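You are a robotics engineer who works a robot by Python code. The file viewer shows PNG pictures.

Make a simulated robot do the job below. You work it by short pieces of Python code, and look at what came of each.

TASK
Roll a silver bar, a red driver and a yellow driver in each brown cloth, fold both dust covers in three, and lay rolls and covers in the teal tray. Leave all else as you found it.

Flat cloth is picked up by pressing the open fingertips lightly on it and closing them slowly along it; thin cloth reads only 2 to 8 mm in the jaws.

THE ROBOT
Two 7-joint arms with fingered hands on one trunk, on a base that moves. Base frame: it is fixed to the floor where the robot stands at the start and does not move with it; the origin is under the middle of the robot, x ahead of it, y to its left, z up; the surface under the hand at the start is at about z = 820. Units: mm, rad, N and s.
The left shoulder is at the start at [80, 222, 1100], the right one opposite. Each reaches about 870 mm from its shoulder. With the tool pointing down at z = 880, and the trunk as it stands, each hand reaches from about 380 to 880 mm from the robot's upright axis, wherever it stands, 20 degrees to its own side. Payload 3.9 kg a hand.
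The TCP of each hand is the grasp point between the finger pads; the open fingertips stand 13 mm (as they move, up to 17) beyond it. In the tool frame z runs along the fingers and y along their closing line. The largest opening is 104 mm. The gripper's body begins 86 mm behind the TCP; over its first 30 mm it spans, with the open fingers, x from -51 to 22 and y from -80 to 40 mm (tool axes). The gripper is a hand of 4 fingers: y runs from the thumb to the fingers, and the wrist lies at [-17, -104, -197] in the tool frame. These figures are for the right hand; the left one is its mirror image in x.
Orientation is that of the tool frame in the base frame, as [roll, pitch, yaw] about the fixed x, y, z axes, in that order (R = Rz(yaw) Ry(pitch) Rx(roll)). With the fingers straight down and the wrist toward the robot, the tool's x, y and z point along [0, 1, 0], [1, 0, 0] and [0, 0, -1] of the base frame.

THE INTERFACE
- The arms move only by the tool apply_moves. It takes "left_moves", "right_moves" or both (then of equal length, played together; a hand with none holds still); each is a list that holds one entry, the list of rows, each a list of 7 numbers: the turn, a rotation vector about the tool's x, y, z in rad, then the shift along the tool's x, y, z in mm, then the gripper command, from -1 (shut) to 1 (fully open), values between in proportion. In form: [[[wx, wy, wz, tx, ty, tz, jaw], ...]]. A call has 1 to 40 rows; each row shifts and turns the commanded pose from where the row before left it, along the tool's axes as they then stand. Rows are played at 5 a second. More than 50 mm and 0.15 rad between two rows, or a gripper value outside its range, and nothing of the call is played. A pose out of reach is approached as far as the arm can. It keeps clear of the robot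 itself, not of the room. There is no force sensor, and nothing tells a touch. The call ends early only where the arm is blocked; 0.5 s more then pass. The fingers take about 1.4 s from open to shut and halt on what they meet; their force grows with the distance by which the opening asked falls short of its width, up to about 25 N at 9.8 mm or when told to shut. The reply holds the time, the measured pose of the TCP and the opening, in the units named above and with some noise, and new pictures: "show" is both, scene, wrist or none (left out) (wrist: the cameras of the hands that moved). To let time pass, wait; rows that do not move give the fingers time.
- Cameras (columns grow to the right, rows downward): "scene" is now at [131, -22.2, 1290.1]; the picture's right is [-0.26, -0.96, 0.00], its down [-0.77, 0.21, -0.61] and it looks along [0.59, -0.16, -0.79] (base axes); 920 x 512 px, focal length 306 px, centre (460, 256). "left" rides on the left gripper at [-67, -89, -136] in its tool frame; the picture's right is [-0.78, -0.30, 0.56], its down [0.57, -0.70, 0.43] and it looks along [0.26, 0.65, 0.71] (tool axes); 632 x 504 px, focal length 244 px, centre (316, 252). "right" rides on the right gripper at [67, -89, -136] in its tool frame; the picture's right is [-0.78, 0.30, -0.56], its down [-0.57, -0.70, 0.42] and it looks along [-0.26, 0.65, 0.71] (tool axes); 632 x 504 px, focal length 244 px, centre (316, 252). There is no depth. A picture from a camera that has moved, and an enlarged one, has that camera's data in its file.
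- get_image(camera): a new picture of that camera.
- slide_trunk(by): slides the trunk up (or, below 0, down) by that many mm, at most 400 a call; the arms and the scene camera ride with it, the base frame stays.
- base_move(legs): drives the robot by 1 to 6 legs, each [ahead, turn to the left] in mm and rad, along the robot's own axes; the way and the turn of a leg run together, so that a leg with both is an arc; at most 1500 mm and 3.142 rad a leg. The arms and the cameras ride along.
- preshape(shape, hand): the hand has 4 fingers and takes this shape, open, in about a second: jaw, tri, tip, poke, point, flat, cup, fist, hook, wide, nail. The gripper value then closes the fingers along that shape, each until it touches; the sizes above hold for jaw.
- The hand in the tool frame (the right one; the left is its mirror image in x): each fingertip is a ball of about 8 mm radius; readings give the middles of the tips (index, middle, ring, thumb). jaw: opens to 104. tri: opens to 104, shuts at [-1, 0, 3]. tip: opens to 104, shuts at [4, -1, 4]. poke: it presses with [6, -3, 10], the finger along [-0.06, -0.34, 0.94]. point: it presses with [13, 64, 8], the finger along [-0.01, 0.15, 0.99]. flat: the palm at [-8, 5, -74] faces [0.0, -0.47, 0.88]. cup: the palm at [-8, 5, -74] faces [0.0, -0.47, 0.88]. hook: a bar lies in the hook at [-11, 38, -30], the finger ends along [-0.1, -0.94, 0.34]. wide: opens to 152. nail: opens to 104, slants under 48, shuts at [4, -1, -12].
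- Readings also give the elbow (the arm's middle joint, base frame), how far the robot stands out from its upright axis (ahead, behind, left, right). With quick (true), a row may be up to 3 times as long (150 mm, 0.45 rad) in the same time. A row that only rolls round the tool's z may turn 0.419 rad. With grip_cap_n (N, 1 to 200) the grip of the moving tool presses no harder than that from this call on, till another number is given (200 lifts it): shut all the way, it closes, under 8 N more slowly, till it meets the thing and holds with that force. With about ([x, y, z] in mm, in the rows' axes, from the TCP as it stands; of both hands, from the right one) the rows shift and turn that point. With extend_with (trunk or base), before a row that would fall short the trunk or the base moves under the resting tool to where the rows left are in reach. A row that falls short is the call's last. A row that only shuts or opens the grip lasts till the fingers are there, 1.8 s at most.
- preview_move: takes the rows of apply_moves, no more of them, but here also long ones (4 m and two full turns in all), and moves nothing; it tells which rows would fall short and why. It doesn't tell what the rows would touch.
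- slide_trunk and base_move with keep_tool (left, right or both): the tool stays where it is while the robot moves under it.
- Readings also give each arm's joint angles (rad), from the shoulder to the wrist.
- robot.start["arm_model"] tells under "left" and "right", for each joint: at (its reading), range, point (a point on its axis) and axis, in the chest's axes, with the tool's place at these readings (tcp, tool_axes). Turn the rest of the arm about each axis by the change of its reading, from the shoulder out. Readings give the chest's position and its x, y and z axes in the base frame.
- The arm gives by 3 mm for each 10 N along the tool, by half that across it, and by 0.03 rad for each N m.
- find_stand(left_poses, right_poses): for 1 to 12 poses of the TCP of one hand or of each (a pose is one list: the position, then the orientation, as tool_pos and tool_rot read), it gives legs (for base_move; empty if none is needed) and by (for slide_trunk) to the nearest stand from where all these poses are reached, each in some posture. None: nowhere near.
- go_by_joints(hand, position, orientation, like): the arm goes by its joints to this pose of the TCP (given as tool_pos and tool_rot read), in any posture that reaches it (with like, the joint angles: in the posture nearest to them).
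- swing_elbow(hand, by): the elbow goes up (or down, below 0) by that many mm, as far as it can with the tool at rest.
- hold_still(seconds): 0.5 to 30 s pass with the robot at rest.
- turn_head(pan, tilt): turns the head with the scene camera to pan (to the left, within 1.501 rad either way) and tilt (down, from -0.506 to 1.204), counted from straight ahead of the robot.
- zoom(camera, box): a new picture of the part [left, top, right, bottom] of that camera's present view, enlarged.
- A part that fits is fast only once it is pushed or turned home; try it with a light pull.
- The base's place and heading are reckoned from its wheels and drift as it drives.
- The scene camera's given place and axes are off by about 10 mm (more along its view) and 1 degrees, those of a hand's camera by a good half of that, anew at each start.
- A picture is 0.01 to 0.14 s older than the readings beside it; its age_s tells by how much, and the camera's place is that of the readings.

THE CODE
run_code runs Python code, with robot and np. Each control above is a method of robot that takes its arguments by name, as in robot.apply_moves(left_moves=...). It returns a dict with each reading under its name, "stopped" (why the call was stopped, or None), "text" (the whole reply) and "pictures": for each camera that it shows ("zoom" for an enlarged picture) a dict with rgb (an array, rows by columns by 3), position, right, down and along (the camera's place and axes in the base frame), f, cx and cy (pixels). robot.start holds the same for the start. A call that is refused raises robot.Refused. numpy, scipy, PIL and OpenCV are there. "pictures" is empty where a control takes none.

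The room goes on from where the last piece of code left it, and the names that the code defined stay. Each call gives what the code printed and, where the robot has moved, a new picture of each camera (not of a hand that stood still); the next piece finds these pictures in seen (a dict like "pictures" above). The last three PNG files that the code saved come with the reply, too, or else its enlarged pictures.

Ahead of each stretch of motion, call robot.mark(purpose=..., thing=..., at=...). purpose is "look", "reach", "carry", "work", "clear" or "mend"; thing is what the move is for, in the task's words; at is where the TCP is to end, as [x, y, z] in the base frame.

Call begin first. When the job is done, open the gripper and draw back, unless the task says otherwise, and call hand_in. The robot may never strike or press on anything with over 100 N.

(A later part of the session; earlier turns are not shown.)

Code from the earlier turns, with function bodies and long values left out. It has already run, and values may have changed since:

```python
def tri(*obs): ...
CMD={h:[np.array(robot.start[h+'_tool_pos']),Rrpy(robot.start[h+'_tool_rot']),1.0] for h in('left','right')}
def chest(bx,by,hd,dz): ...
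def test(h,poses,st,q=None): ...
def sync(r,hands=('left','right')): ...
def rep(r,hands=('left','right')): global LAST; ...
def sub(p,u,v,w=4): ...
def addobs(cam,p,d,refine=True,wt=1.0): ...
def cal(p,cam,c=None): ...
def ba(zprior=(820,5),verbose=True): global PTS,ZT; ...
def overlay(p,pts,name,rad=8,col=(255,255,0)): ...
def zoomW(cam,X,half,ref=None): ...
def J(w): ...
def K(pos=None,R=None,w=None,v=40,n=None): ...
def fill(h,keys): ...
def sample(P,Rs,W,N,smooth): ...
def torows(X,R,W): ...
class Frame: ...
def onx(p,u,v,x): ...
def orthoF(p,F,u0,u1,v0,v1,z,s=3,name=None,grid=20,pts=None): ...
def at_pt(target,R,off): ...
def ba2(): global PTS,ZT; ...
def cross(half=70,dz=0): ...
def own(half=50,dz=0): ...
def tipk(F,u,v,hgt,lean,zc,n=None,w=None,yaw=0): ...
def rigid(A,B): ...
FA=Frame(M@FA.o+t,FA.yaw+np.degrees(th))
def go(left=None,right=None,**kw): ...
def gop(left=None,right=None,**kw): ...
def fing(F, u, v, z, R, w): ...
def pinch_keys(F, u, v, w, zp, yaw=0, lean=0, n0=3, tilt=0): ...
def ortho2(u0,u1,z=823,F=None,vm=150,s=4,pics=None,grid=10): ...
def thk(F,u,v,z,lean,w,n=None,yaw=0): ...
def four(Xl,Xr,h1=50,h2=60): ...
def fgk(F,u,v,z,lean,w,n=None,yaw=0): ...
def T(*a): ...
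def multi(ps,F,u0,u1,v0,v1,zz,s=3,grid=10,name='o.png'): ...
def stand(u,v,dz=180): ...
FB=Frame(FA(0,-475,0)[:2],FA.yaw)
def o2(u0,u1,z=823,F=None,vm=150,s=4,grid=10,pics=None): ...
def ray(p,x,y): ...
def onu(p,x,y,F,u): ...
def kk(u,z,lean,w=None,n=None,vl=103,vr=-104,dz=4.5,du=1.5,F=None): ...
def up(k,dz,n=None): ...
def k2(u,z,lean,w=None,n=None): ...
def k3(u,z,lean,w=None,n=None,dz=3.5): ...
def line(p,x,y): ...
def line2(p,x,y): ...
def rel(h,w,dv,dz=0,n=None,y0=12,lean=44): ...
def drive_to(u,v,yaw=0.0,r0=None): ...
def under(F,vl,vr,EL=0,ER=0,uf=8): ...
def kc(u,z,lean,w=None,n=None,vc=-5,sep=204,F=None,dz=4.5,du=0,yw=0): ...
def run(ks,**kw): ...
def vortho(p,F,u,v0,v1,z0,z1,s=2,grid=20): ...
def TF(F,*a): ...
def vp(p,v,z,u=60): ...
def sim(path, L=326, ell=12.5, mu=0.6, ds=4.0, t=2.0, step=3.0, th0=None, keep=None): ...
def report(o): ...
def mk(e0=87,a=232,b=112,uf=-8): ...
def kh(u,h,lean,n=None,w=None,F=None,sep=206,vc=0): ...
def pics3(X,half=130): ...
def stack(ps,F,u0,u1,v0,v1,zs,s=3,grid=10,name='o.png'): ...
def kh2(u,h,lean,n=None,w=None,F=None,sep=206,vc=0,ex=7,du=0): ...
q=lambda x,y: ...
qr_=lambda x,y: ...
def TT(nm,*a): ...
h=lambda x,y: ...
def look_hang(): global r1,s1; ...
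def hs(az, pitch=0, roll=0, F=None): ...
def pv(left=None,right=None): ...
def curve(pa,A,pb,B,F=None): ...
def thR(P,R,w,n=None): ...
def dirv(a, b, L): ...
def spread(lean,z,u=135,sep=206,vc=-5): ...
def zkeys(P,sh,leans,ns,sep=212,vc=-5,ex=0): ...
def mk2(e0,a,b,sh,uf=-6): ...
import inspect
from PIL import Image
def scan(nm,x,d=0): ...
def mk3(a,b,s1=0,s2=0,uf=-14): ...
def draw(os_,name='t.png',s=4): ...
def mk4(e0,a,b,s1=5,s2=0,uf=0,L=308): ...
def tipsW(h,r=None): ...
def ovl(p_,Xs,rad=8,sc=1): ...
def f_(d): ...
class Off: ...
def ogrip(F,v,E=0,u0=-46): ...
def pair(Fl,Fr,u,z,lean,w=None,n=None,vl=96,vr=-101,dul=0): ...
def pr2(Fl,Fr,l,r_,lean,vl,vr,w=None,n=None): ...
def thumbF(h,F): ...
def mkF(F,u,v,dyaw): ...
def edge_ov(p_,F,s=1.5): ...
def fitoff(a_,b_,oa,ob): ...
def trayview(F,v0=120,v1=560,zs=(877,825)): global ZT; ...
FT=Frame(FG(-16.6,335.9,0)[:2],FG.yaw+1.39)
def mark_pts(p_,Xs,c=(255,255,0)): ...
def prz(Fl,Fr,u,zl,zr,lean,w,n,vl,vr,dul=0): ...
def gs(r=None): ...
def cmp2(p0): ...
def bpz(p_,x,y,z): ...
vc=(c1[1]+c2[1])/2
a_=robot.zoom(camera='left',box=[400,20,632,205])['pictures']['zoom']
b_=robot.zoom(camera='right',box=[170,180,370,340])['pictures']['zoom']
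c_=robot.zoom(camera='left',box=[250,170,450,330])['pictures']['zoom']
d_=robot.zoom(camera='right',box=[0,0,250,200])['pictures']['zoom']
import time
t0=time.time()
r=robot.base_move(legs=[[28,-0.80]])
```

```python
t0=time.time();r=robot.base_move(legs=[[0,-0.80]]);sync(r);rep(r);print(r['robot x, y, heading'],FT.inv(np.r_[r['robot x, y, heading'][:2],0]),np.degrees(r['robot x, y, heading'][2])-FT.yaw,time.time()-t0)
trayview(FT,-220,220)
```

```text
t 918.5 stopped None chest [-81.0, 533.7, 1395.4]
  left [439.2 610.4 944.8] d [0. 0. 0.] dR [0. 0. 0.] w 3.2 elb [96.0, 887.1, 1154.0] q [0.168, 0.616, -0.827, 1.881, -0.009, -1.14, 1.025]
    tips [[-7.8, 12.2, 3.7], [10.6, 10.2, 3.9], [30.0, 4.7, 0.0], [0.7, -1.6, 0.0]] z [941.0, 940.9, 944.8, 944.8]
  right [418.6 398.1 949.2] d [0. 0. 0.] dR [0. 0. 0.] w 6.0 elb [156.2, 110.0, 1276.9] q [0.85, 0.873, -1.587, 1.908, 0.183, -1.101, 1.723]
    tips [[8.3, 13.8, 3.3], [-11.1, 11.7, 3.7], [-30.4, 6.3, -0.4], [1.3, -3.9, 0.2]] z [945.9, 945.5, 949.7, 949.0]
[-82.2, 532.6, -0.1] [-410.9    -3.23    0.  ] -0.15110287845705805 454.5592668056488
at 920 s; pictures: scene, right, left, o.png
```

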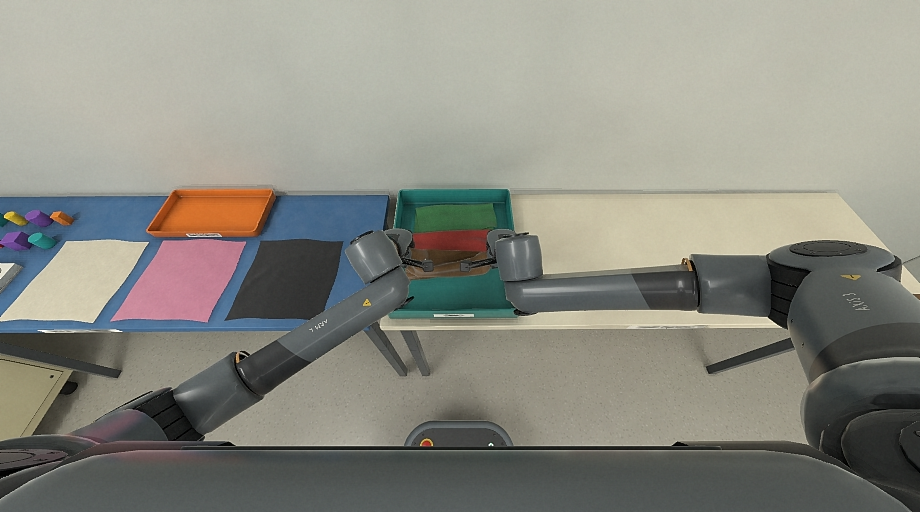

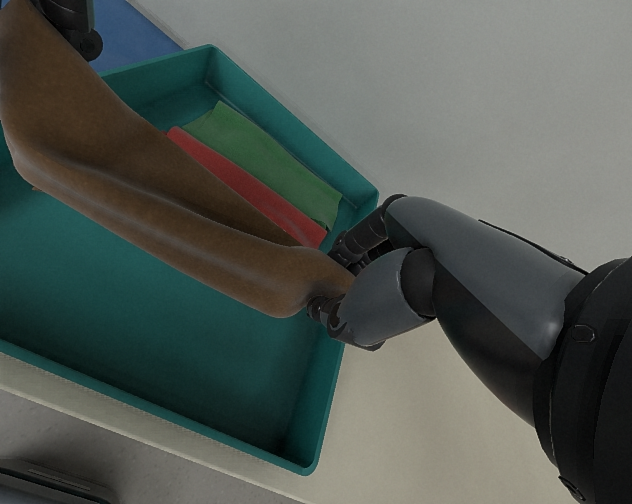

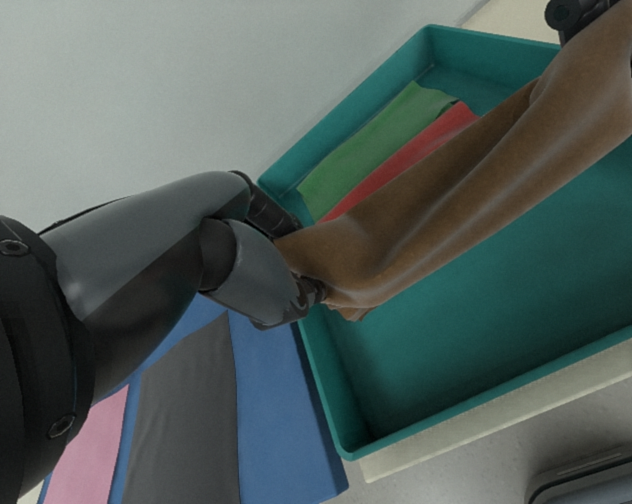

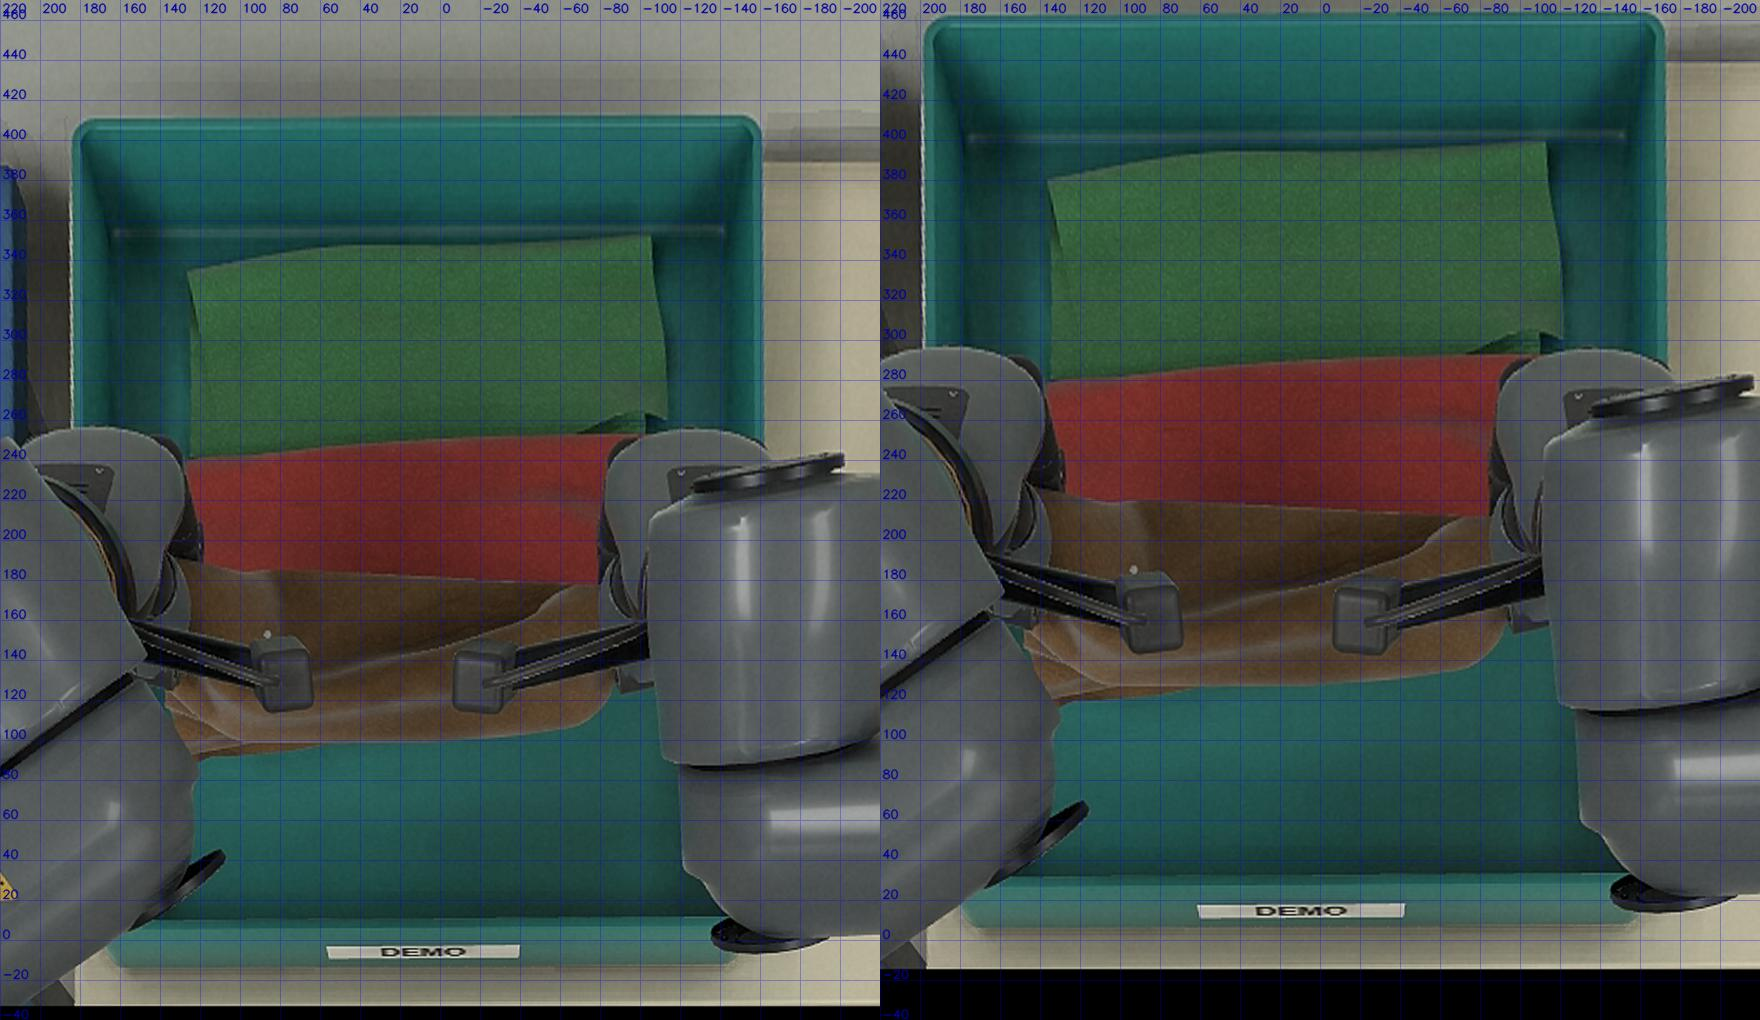

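```python
FT2=Frame(FT(-4.5,9.3,0)[:2],FT.yaw+0.3);FT2l=Off(FT2,(5,-3.5,5))
print(FT2l.inv(CMD['left'][0]),FT2.inv(CMD['right'][0]))
zl=cal(robot.zoom(camera='left',box=[280,230,420,342])['pictures']['zoom'],'left')
zr=cal(robot.zoom(camera='right',box=[0,110,140,222])['pictures']['zoom'],'right')
zs=zoomW('scene',CMD['left'][0]+[0,-50,-30],45)
Image.fromarray(np.hstack([zl['rgb'],zr['rgb']])).save('x.png');Image.fromarray(zs['rgb']).save('s.png')
```

```text
[110.58 111.54 949.8 ] [104.59 -98.26 949.2 ]
at 921 s; pictures: x.png, s.png
```

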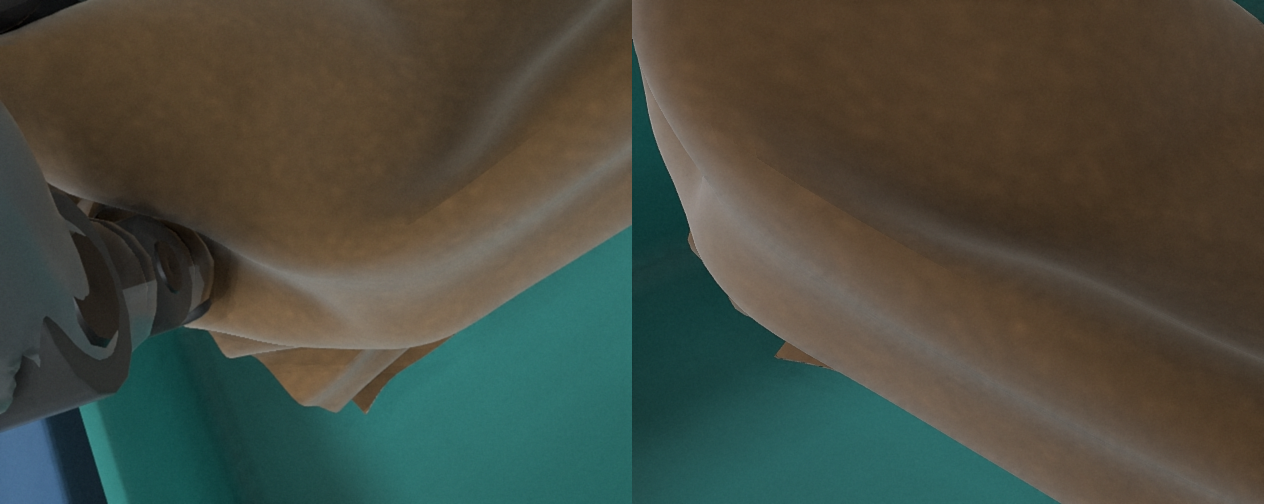

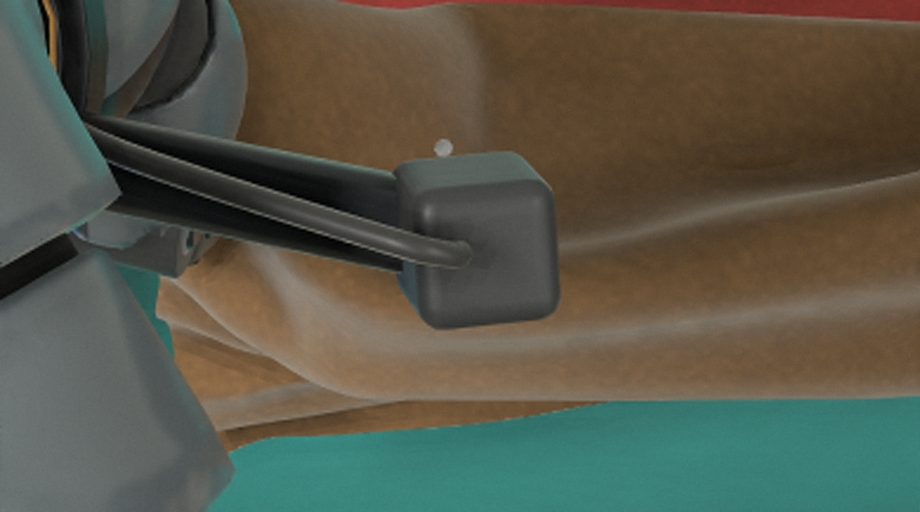

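```python
X,e=tri(zl,(365,412),zr,(144,358)) if False else (None,None)
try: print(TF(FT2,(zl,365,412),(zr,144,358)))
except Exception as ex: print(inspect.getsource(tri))
```

```text
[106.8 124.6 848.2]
at 921 s; pictures: none, as the robot has not moved
```

```python
def corr(p_,d=(7,-3.8,5),F=None):
    F=F or FT2;q=dict(p_);q['position']=np.array(p_['position'])+F(*d)-F(0,0,0);return q
zl2=corr(zl)
print(TF(FT2,(zl2,365,412),(zr,144,358)),tri((zl2,365,412),(zr,144,358))[1])
print(TF(FT2,(zl2,365,412),(zs,226,452)),tri((zl2,365,412),(zs,226,452))[1])
print(TF(FT2,(zr,144,358),(zs,226,452)),tri((zr,144,358),(zs,226,452))[1])
for v_ in (105,115,125,130):
    for nm,p_,xy in(('L',zl2,(365,412)),('R',zr,(144,358)),('S',zs,(226,452))):
        o,d=ray(p_,*xy);A=FT2.inv(o);B=FT2.inv(o+d)-A;print(nm,(A+(v_-A[1])/B[1]*B).round(0),end=' ')
    print()
```

```text
[106.1 117.7 861.2] [3.0, 3.0]
[112.9 120.2 845.5] [3.6, 3.6]
[101.  114.6 863.7] [0.9, 0.9]
L [ 91. 105. 906.] R [ 96. 105. 880.] S [ 73. 105. 915.] 
L [105. 115. 872.] R [102. 115. 864.] S [102. 115. 860.] 
L [119. 125. 838.] R [108. 125. 848.] S [132. 125. 804.] 
L [126. 130. 822.] R [111. 130. 840.] S [146. 130. 776.]
at 921 s; pictures: none, as the robot has not moved
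```

```python
vl,vr=104,-105.5
ks=[prz(FT2l,FT2,160,945,944,0,None,3,vl+2,vr+2,0),prz(FT2l,FT2,186,915,914,0,None,3,vl,vr,4),prz(FT2l,FT2,156,888,887,0,None,3,vl,vr,-2)]
robot.mark(purpose="carry",thing="first roll",at=[float(x) for x in FT2l(142,vl,843)])
t0=time.time();r=run(ks);print(time.time()-t0)
four(CMD['left'][0]+[0,-20,-35],CMD['right'][0]+[0,20,-35],90,90)
Image.fromarray(zoomW('scene',FT2(150,0,850),90)['rgb']).save('s.png')
```

```text
t 924.3 stopped None chest [-81.2, 533.9, 1395.2]
  left [481.  599.4 883.2] d [-0.75  0.5   0.2 ] dR [ 0.1  0.2 -0.2] w 3.2 elb [121.9, 849.9, 1145.0] q [0.269, 0.492, -0.864, 1.546, -0.031, -0.969, 1.051]
    tips [[-8.2, 10.9, 4.1], [10.6, 10.2, 3.9], [30.0, 4.7, 0.0], [0.7, -1.6, 0.0]] z [879.0, 879.3, 883.2, 883.2]
  right [468.8 387.1 887.8] d [-0.32  0.94  0.8 ] dR [-0.2 -0.   0.1] w 6.0 elb [167.0, 143.1, 1247.9] q [0.822, 0.721, -1.581, 1.56, 0.182, -0.902, 1.676]
    tips [[8.3, 13.8, 3.3], [-11.1, 11.7, 3.7], [-30.4, 6.3, -0.4], [1.3, -3.9, 0.2]] z [884.5, 884.2, 888.3, 887.6]
40.88332557678223
at 924 s; pictures: scene, right, left, x.png, s.png
```

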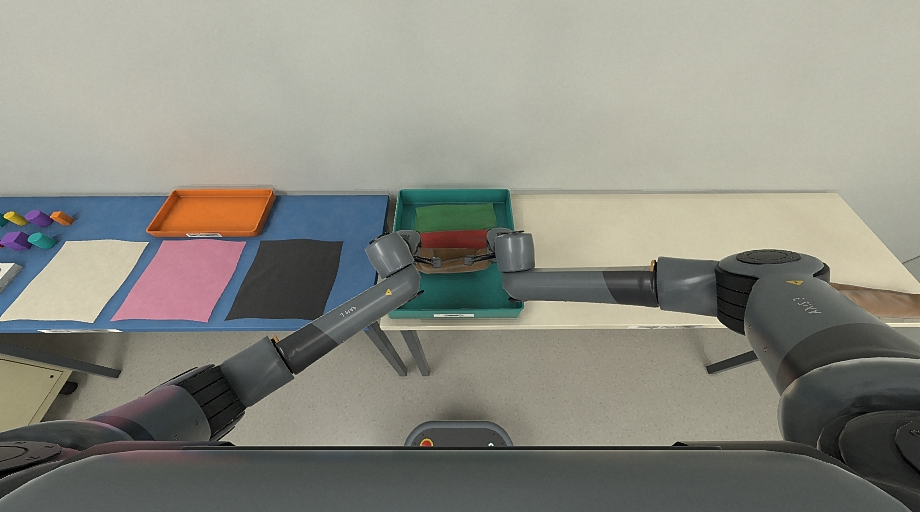

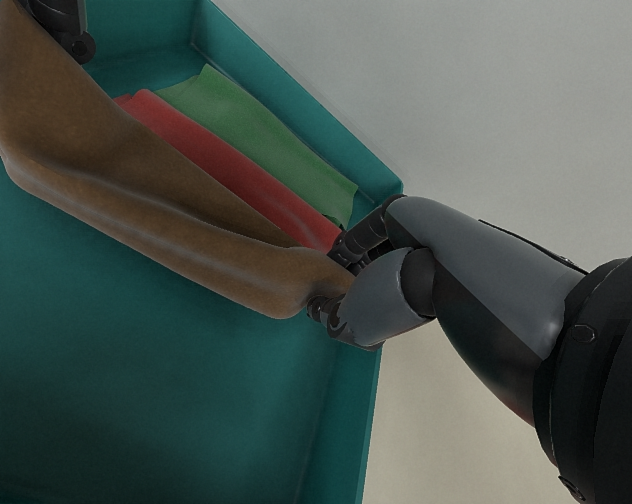

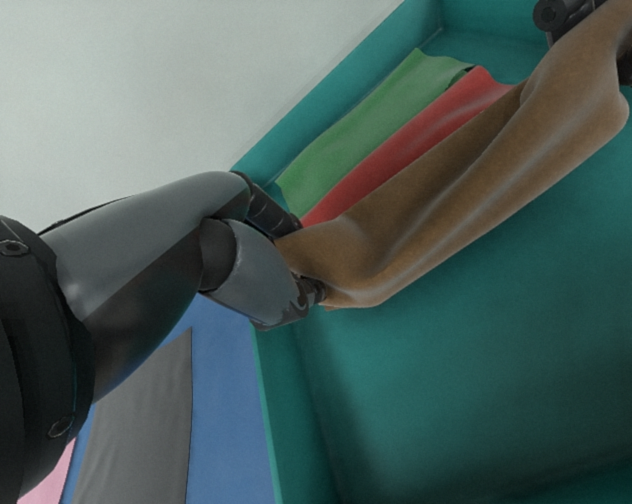

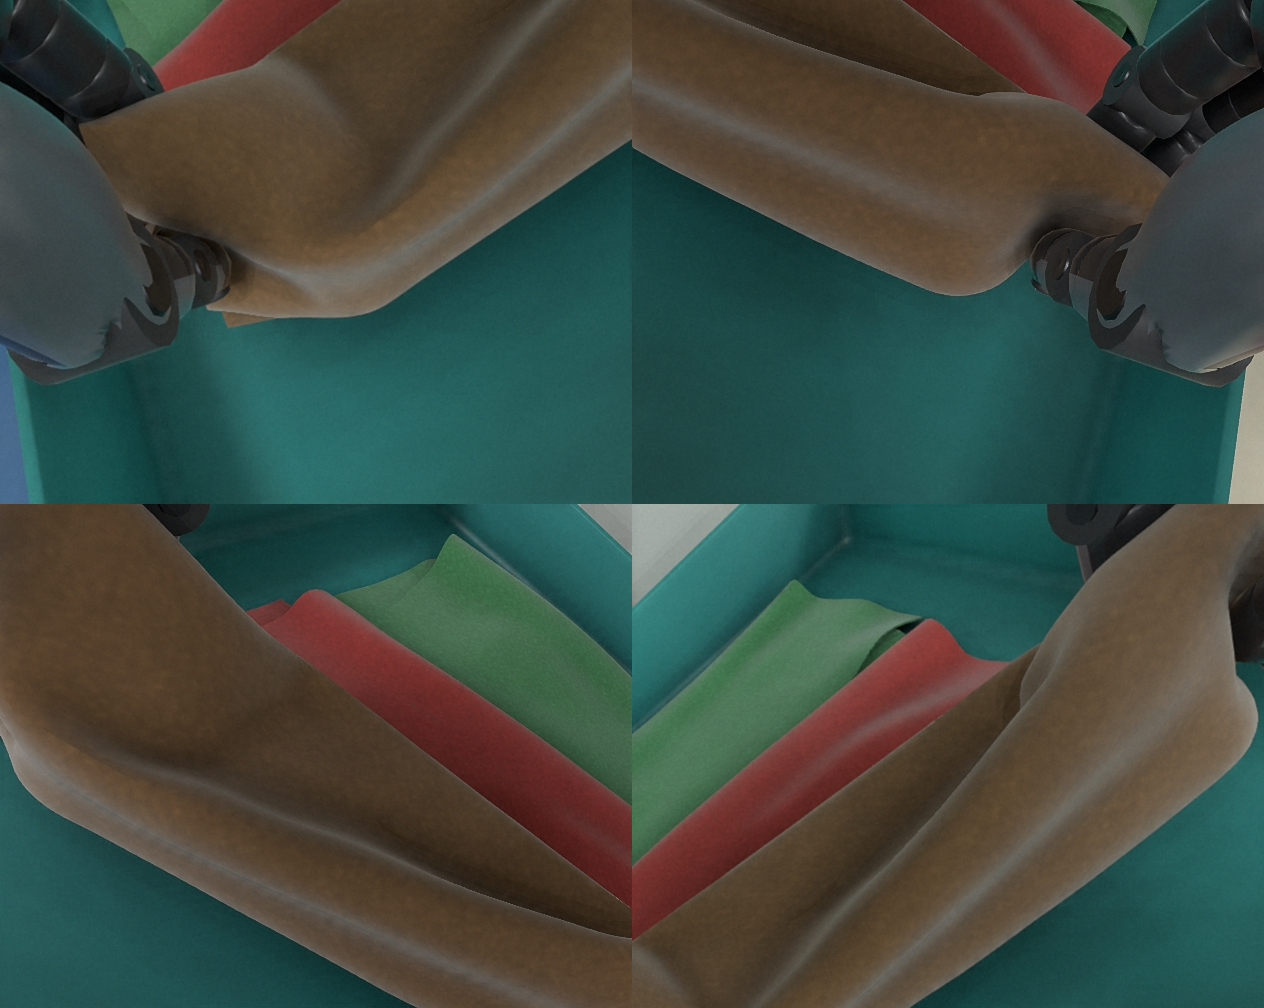

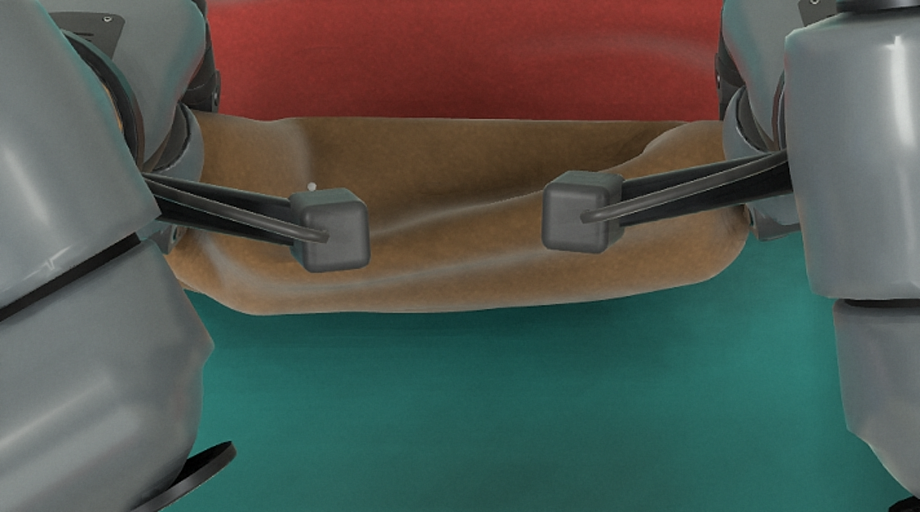

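```python
ks=[prz(FT2l,FT2,136,866,865,0,None,3,vl,vr,-2),prz(FT2l,FT2,139,850,849,0,None,2,vl+.5,vr-.5,2),prz(FT2l,FT2,141,842,841,0,None,2,vl+1,vr-1,3)]
r=run(ks,quiet=True)
robot.mark(purpose="clear",thing="first roll",at=[float(x) for x in FT2l(138,vl+6,848)])
ks=[prz(FT2l,FT2,138,843,842,0,30,3,vl+1,vr-1,3),prz(FT2l,FT2,134,848,847,0,68,4,vl+6,vr-6,3)]
r=run(ks)
four(CMD['left'][0]+[0,-20,0],CMD['right'][0]+[0,20,0],90,90)
Image.fromarray(zoomW('scene',FT2(150,0,850),90)['rgb']).save('s.png')
```

```text
t 928.7 stopped None chest [-81.2, 533.6, 1395.0]
  left [465.4 606.4 842.9] d [ 0.03 -0.04 -0.1 ] dR [ 0.1  0.2 -0.2] w 68.5 elb [108.0, 845.9, 1138.1] q [0.222, 0.468, -0.881, 1.454, -0.106, -0.867, 1.096]
    tips [[-10.6, 40.8, 4.3], [10.8, 42.6, 3.7], [33.3, 42.3, 1.2], [-0.2, -43.1, 2.9]] z [838.4, 839.1, 841.6, 840.2]
  right [446.4 382.5 847.4] d [-0.26  0.29  0.4 ] dR [-0.2 -0.  -0. ] w 68.8 elb [154.0, 148.0, 1228.1] q [0.749, 0.688, -1.607, 1.485, 0.075, -0.855, 1.745]
    tips [[10.9, 41.4, 3.6], [-11.4, 41.5, 3.4], [-32.8, 40.4, -0.1], [-0.3, -42.7, 3.2]] z [843.8, 844.1, 847.7, 844.2]
at 929 s; pictures: scene, right, left, x.png, s.png
```

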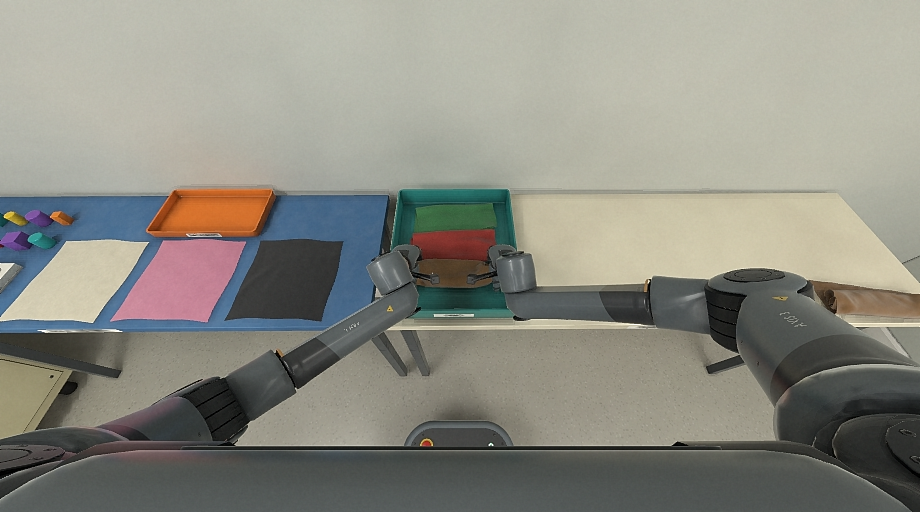

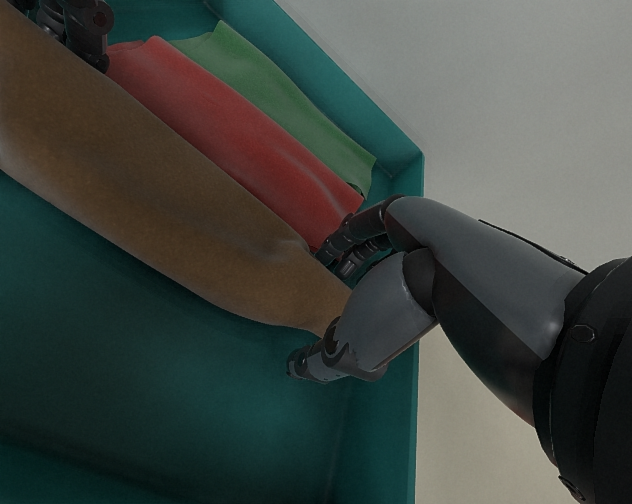

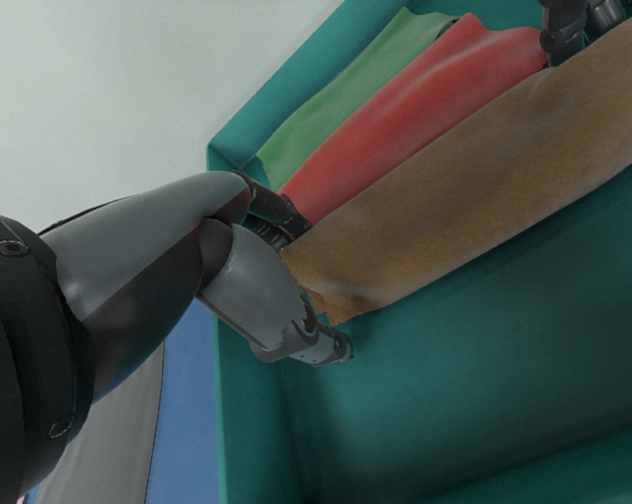

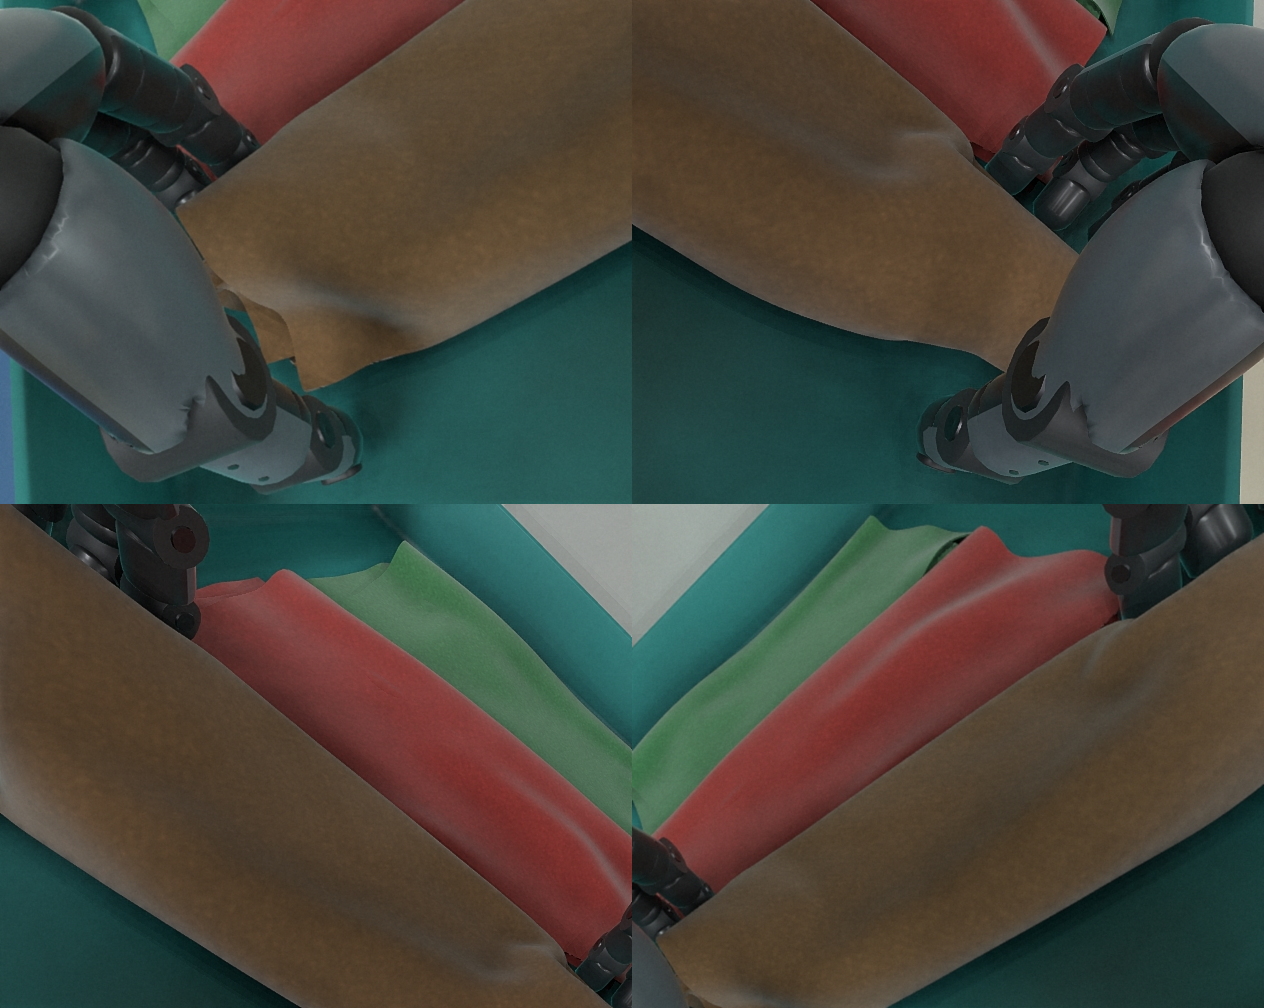

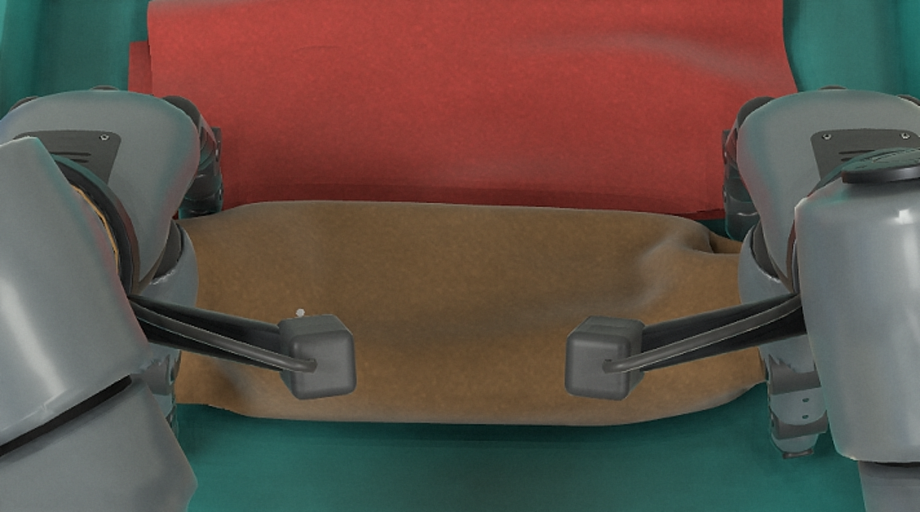

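```python
ks=[prz(FT2l,FT2,136,864,863,0,80,2,vl+8,vr-8,5),prz(FT2l,FT2,132,905,904,0,86,3,vl+10,vr-10,5),prz(FT2l,FT2,40,965,964,-2,88,4,vl+4,vr-4,0)]
robot.mark(purpose="clear",thing="first roll",at=[float(x) for x in ks[-1][0]['pos']])
r=run(ks)
ps=pics3(FT2(135,0,840),120)
stack(ps,FT2,60,210,-170,170,[835,835,835],s=3.2,name='s.png')
a_=zoomW('left',FT2(135,110,840),70);b_=zoomW('right',FT2(135,-110,840),70)
Image.fromarray(np.hstack([a_['rgb'],b_['rgb']])).save('h.png')
```

```text
t 931.7 stopped None chest [-80.7, 533.6, 1395.3]
  left [368.1 613.6 960.1] d [-0.5   0.23  0.1 ] dR [-0.1  0.   0.1] w 88.8 elb [38.1, 909.1, 1154.1] q [-0.028, 0.67, -0.859, 2.101, -0.201, -1.189, 1.101]
    tips [[-12.1, 52.6, 2.9], [11.0, 52.0, 3.4], [34.2, 52.4, 1.2], [1.3, -53.0, 2.0]] z [959.0, 958.5, 960.6, 956.3]
  right [353.8 392.8 963.7] d [ 0.55 -0.05 -0.3 ] dR [-0. -0. -0.] w 89.2 elb [122.0, 82.9, 1277.9] q [0.75, 0.99, -1.614, 2.129, 0.01, -1.201, 1.791]
    tips [[12.1, 52.0, 4.0], [-11.2, 51.5, 4.4], [-33.3, 52.4, 0.7], [0.0, -52.9, 2.4]] z [961.6, 961.1, 964.9, 959.4]
at 932 s; pictures: scene, right, left, s.png, h.png
```

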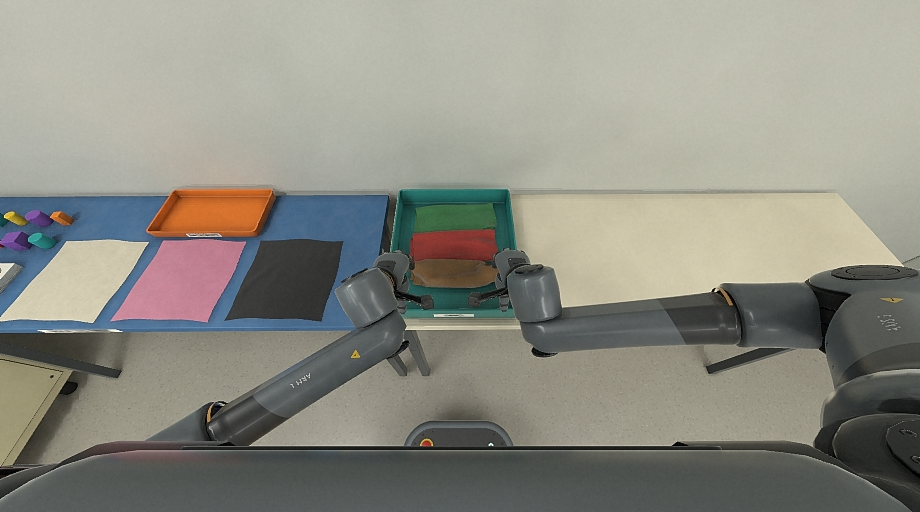

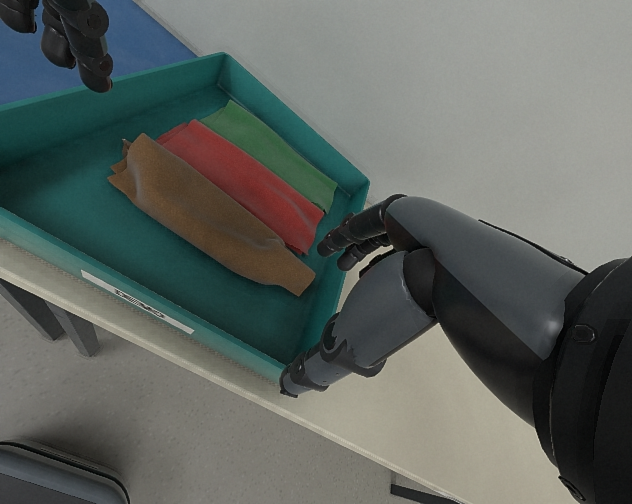

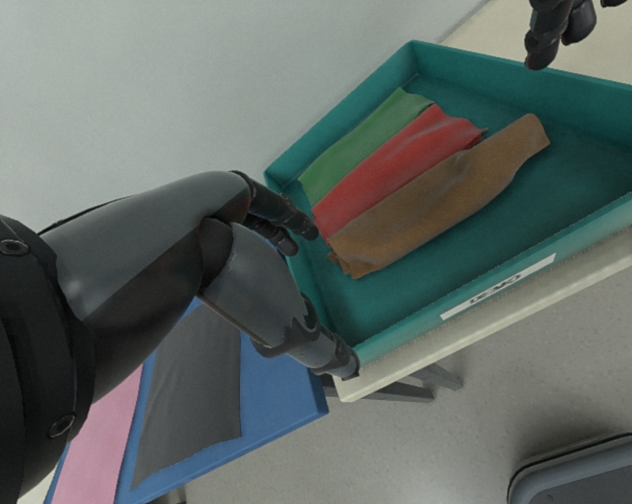

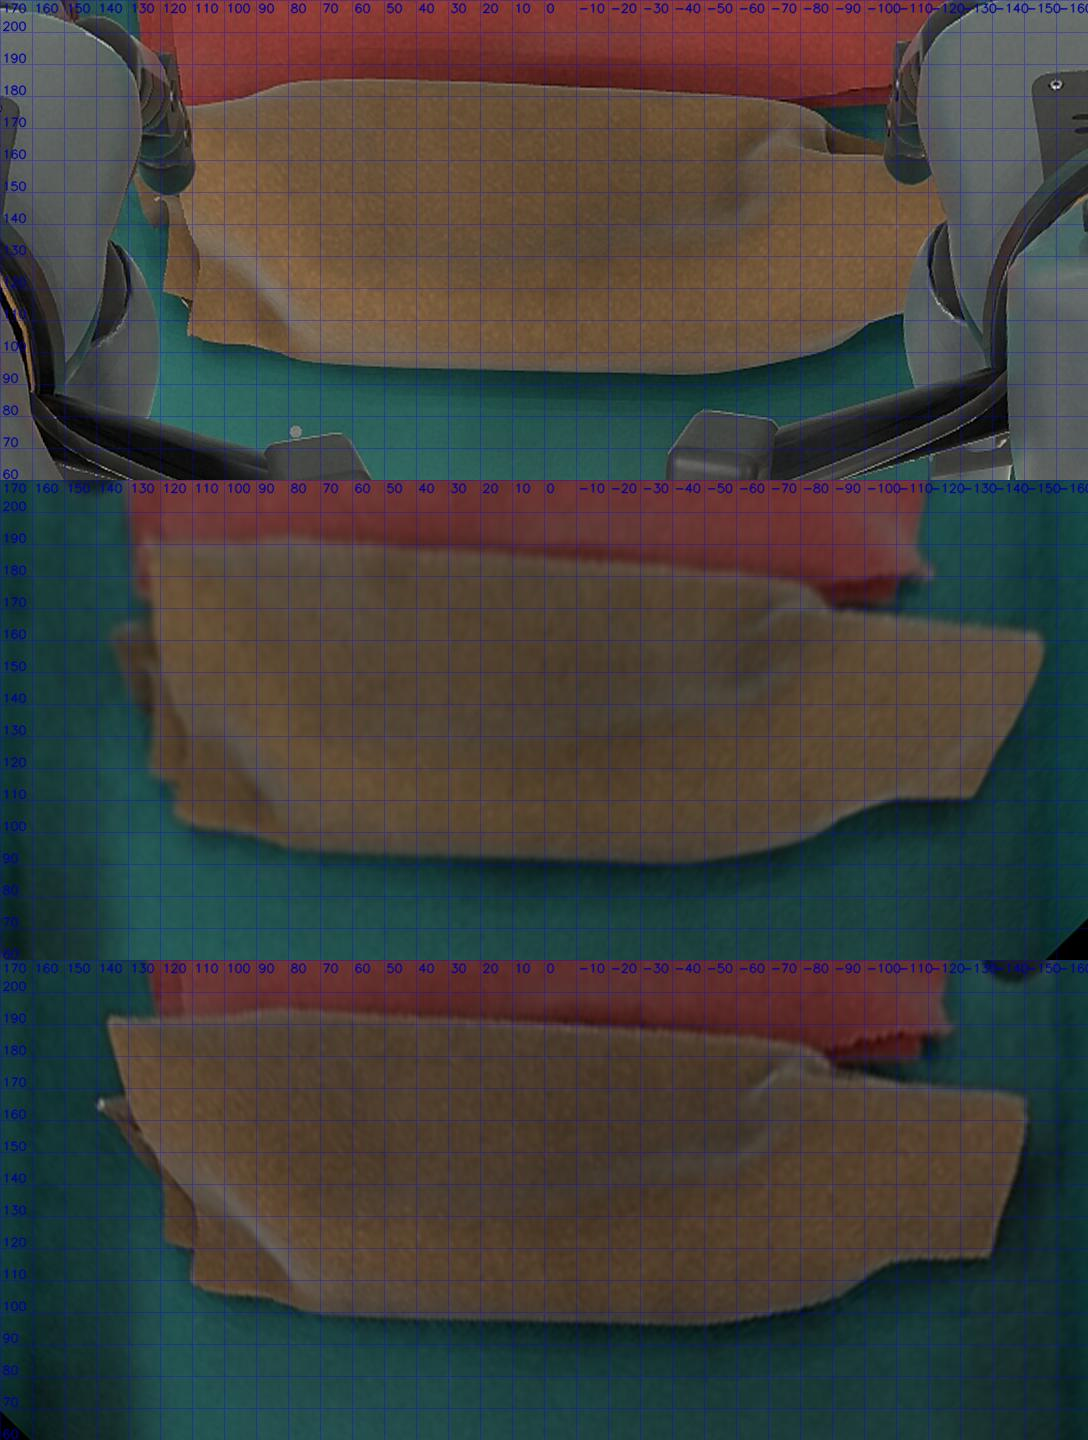

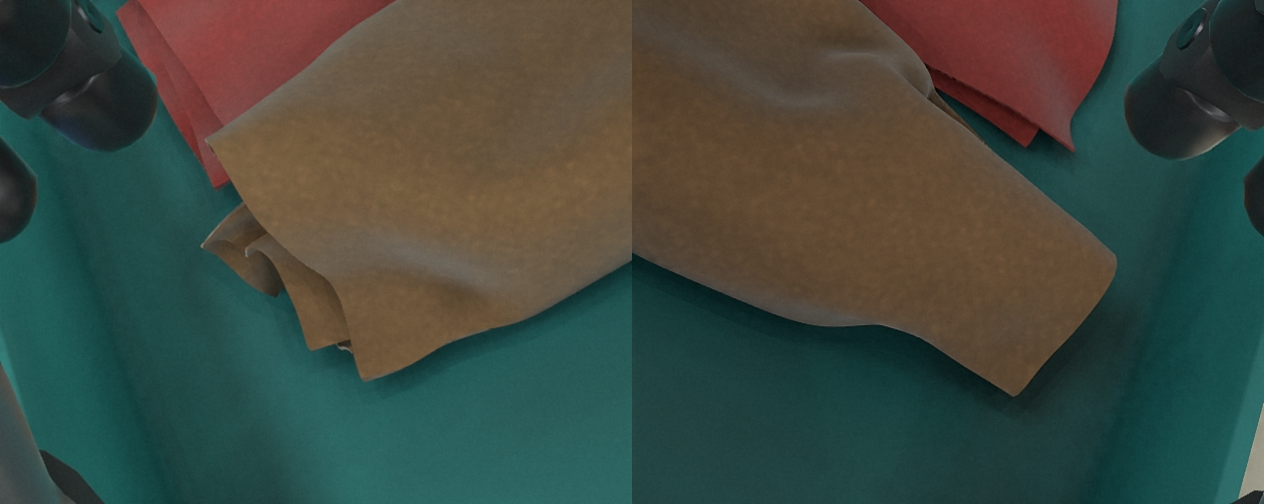

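```python
print(FT2.inv(FA(-415,-449,0)),FT2.inv(FB(20,-8,0)))
t_=FA.inv(FT2(-405,-1105,0));legs=drive_to(t_[0],t_[1],FT2.yaw-FA.yaw-1.0);print(legs)
a0=legs[0][1]
if legs[1][0]>0: legs=[[0,a0+np.pi],[-legs[1][0],0],[0,legs[2][1]-np.pi]]
print(legs)
```

```text
[ -383.19 -1053.69     0.  ] [   49.54 -1109.58     0.  ]
[[0, -1.5615934306743267], [1094.6020957339542, 0], [0, 1.5520133686486828]]
[[0, 1.5799992229154665], [-1094.6020957339542, 0], [0, -1.5895792849411103]]
at 932 s; pictures: none, as the robot has not moved
```

```python
robot.mark(purpose="reach",thing="second roll",at=[float(x) for x in FT2(40,-995,960)])
t0=time.time();r=robot.base_move(legs=legs);sync(r);rep(r);print(r['robot x, y, heading'],FT2.inv(np.r_[r['robot x, y, heading'][:2],0]),np.degrees(r['robot x, y, heading'][2])-FT2.yaw,time.time()-t0)
ps=pics3(FT2(55,-1105,835),130)
stack(ps,FT2,-20,140,-1270,-930,[830,825,830],s=3.2,name='s.png')
```

```text
t 945.2 stopped None chest [-164.8, -554.3, 1395.1]
  left [ 285.7 -482.5  960.3] d [0. 0. 0.] dR [0. 0. 0.] w 88.8 elb [-39.1, -182.0, 1154.0] q [-0.028, 0.668, -0.857, 2.101, -0.199, -1.189, 1.098]
    tips [[-12.1, 52.6, 2.9], [11.0, 52.0, 3.4], [34.2, 52.4, 1.2], [1.3, -53.0, 2.0]] z [959.2, 958.7, 960.9, 956.5]
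  right [ 267.2 -702.7  964.5] d [0. 0. 0.] dR [0. 0. 0.] w 89.2 elb [30.1, -1008.9, 1277.9] q [0.749, 0.988, -1.613, 2.129, 0.01, -1.203, 1.789]
    tips [[12.1, 52.0, 4.0], [-11.2, 51.5, 4.4], [-33.3, 52.4, 0.7], [0.0, -52.9, 2.4]] z [962.3, 961.9, 965.6, 960.3]
[-164.7, -553.8, -0.118] [ -388.66 -1099.78     0.  ] -1.4824269096925384 13.920873641967773
at 945 s; pictures: scene, right, left, s.png
```

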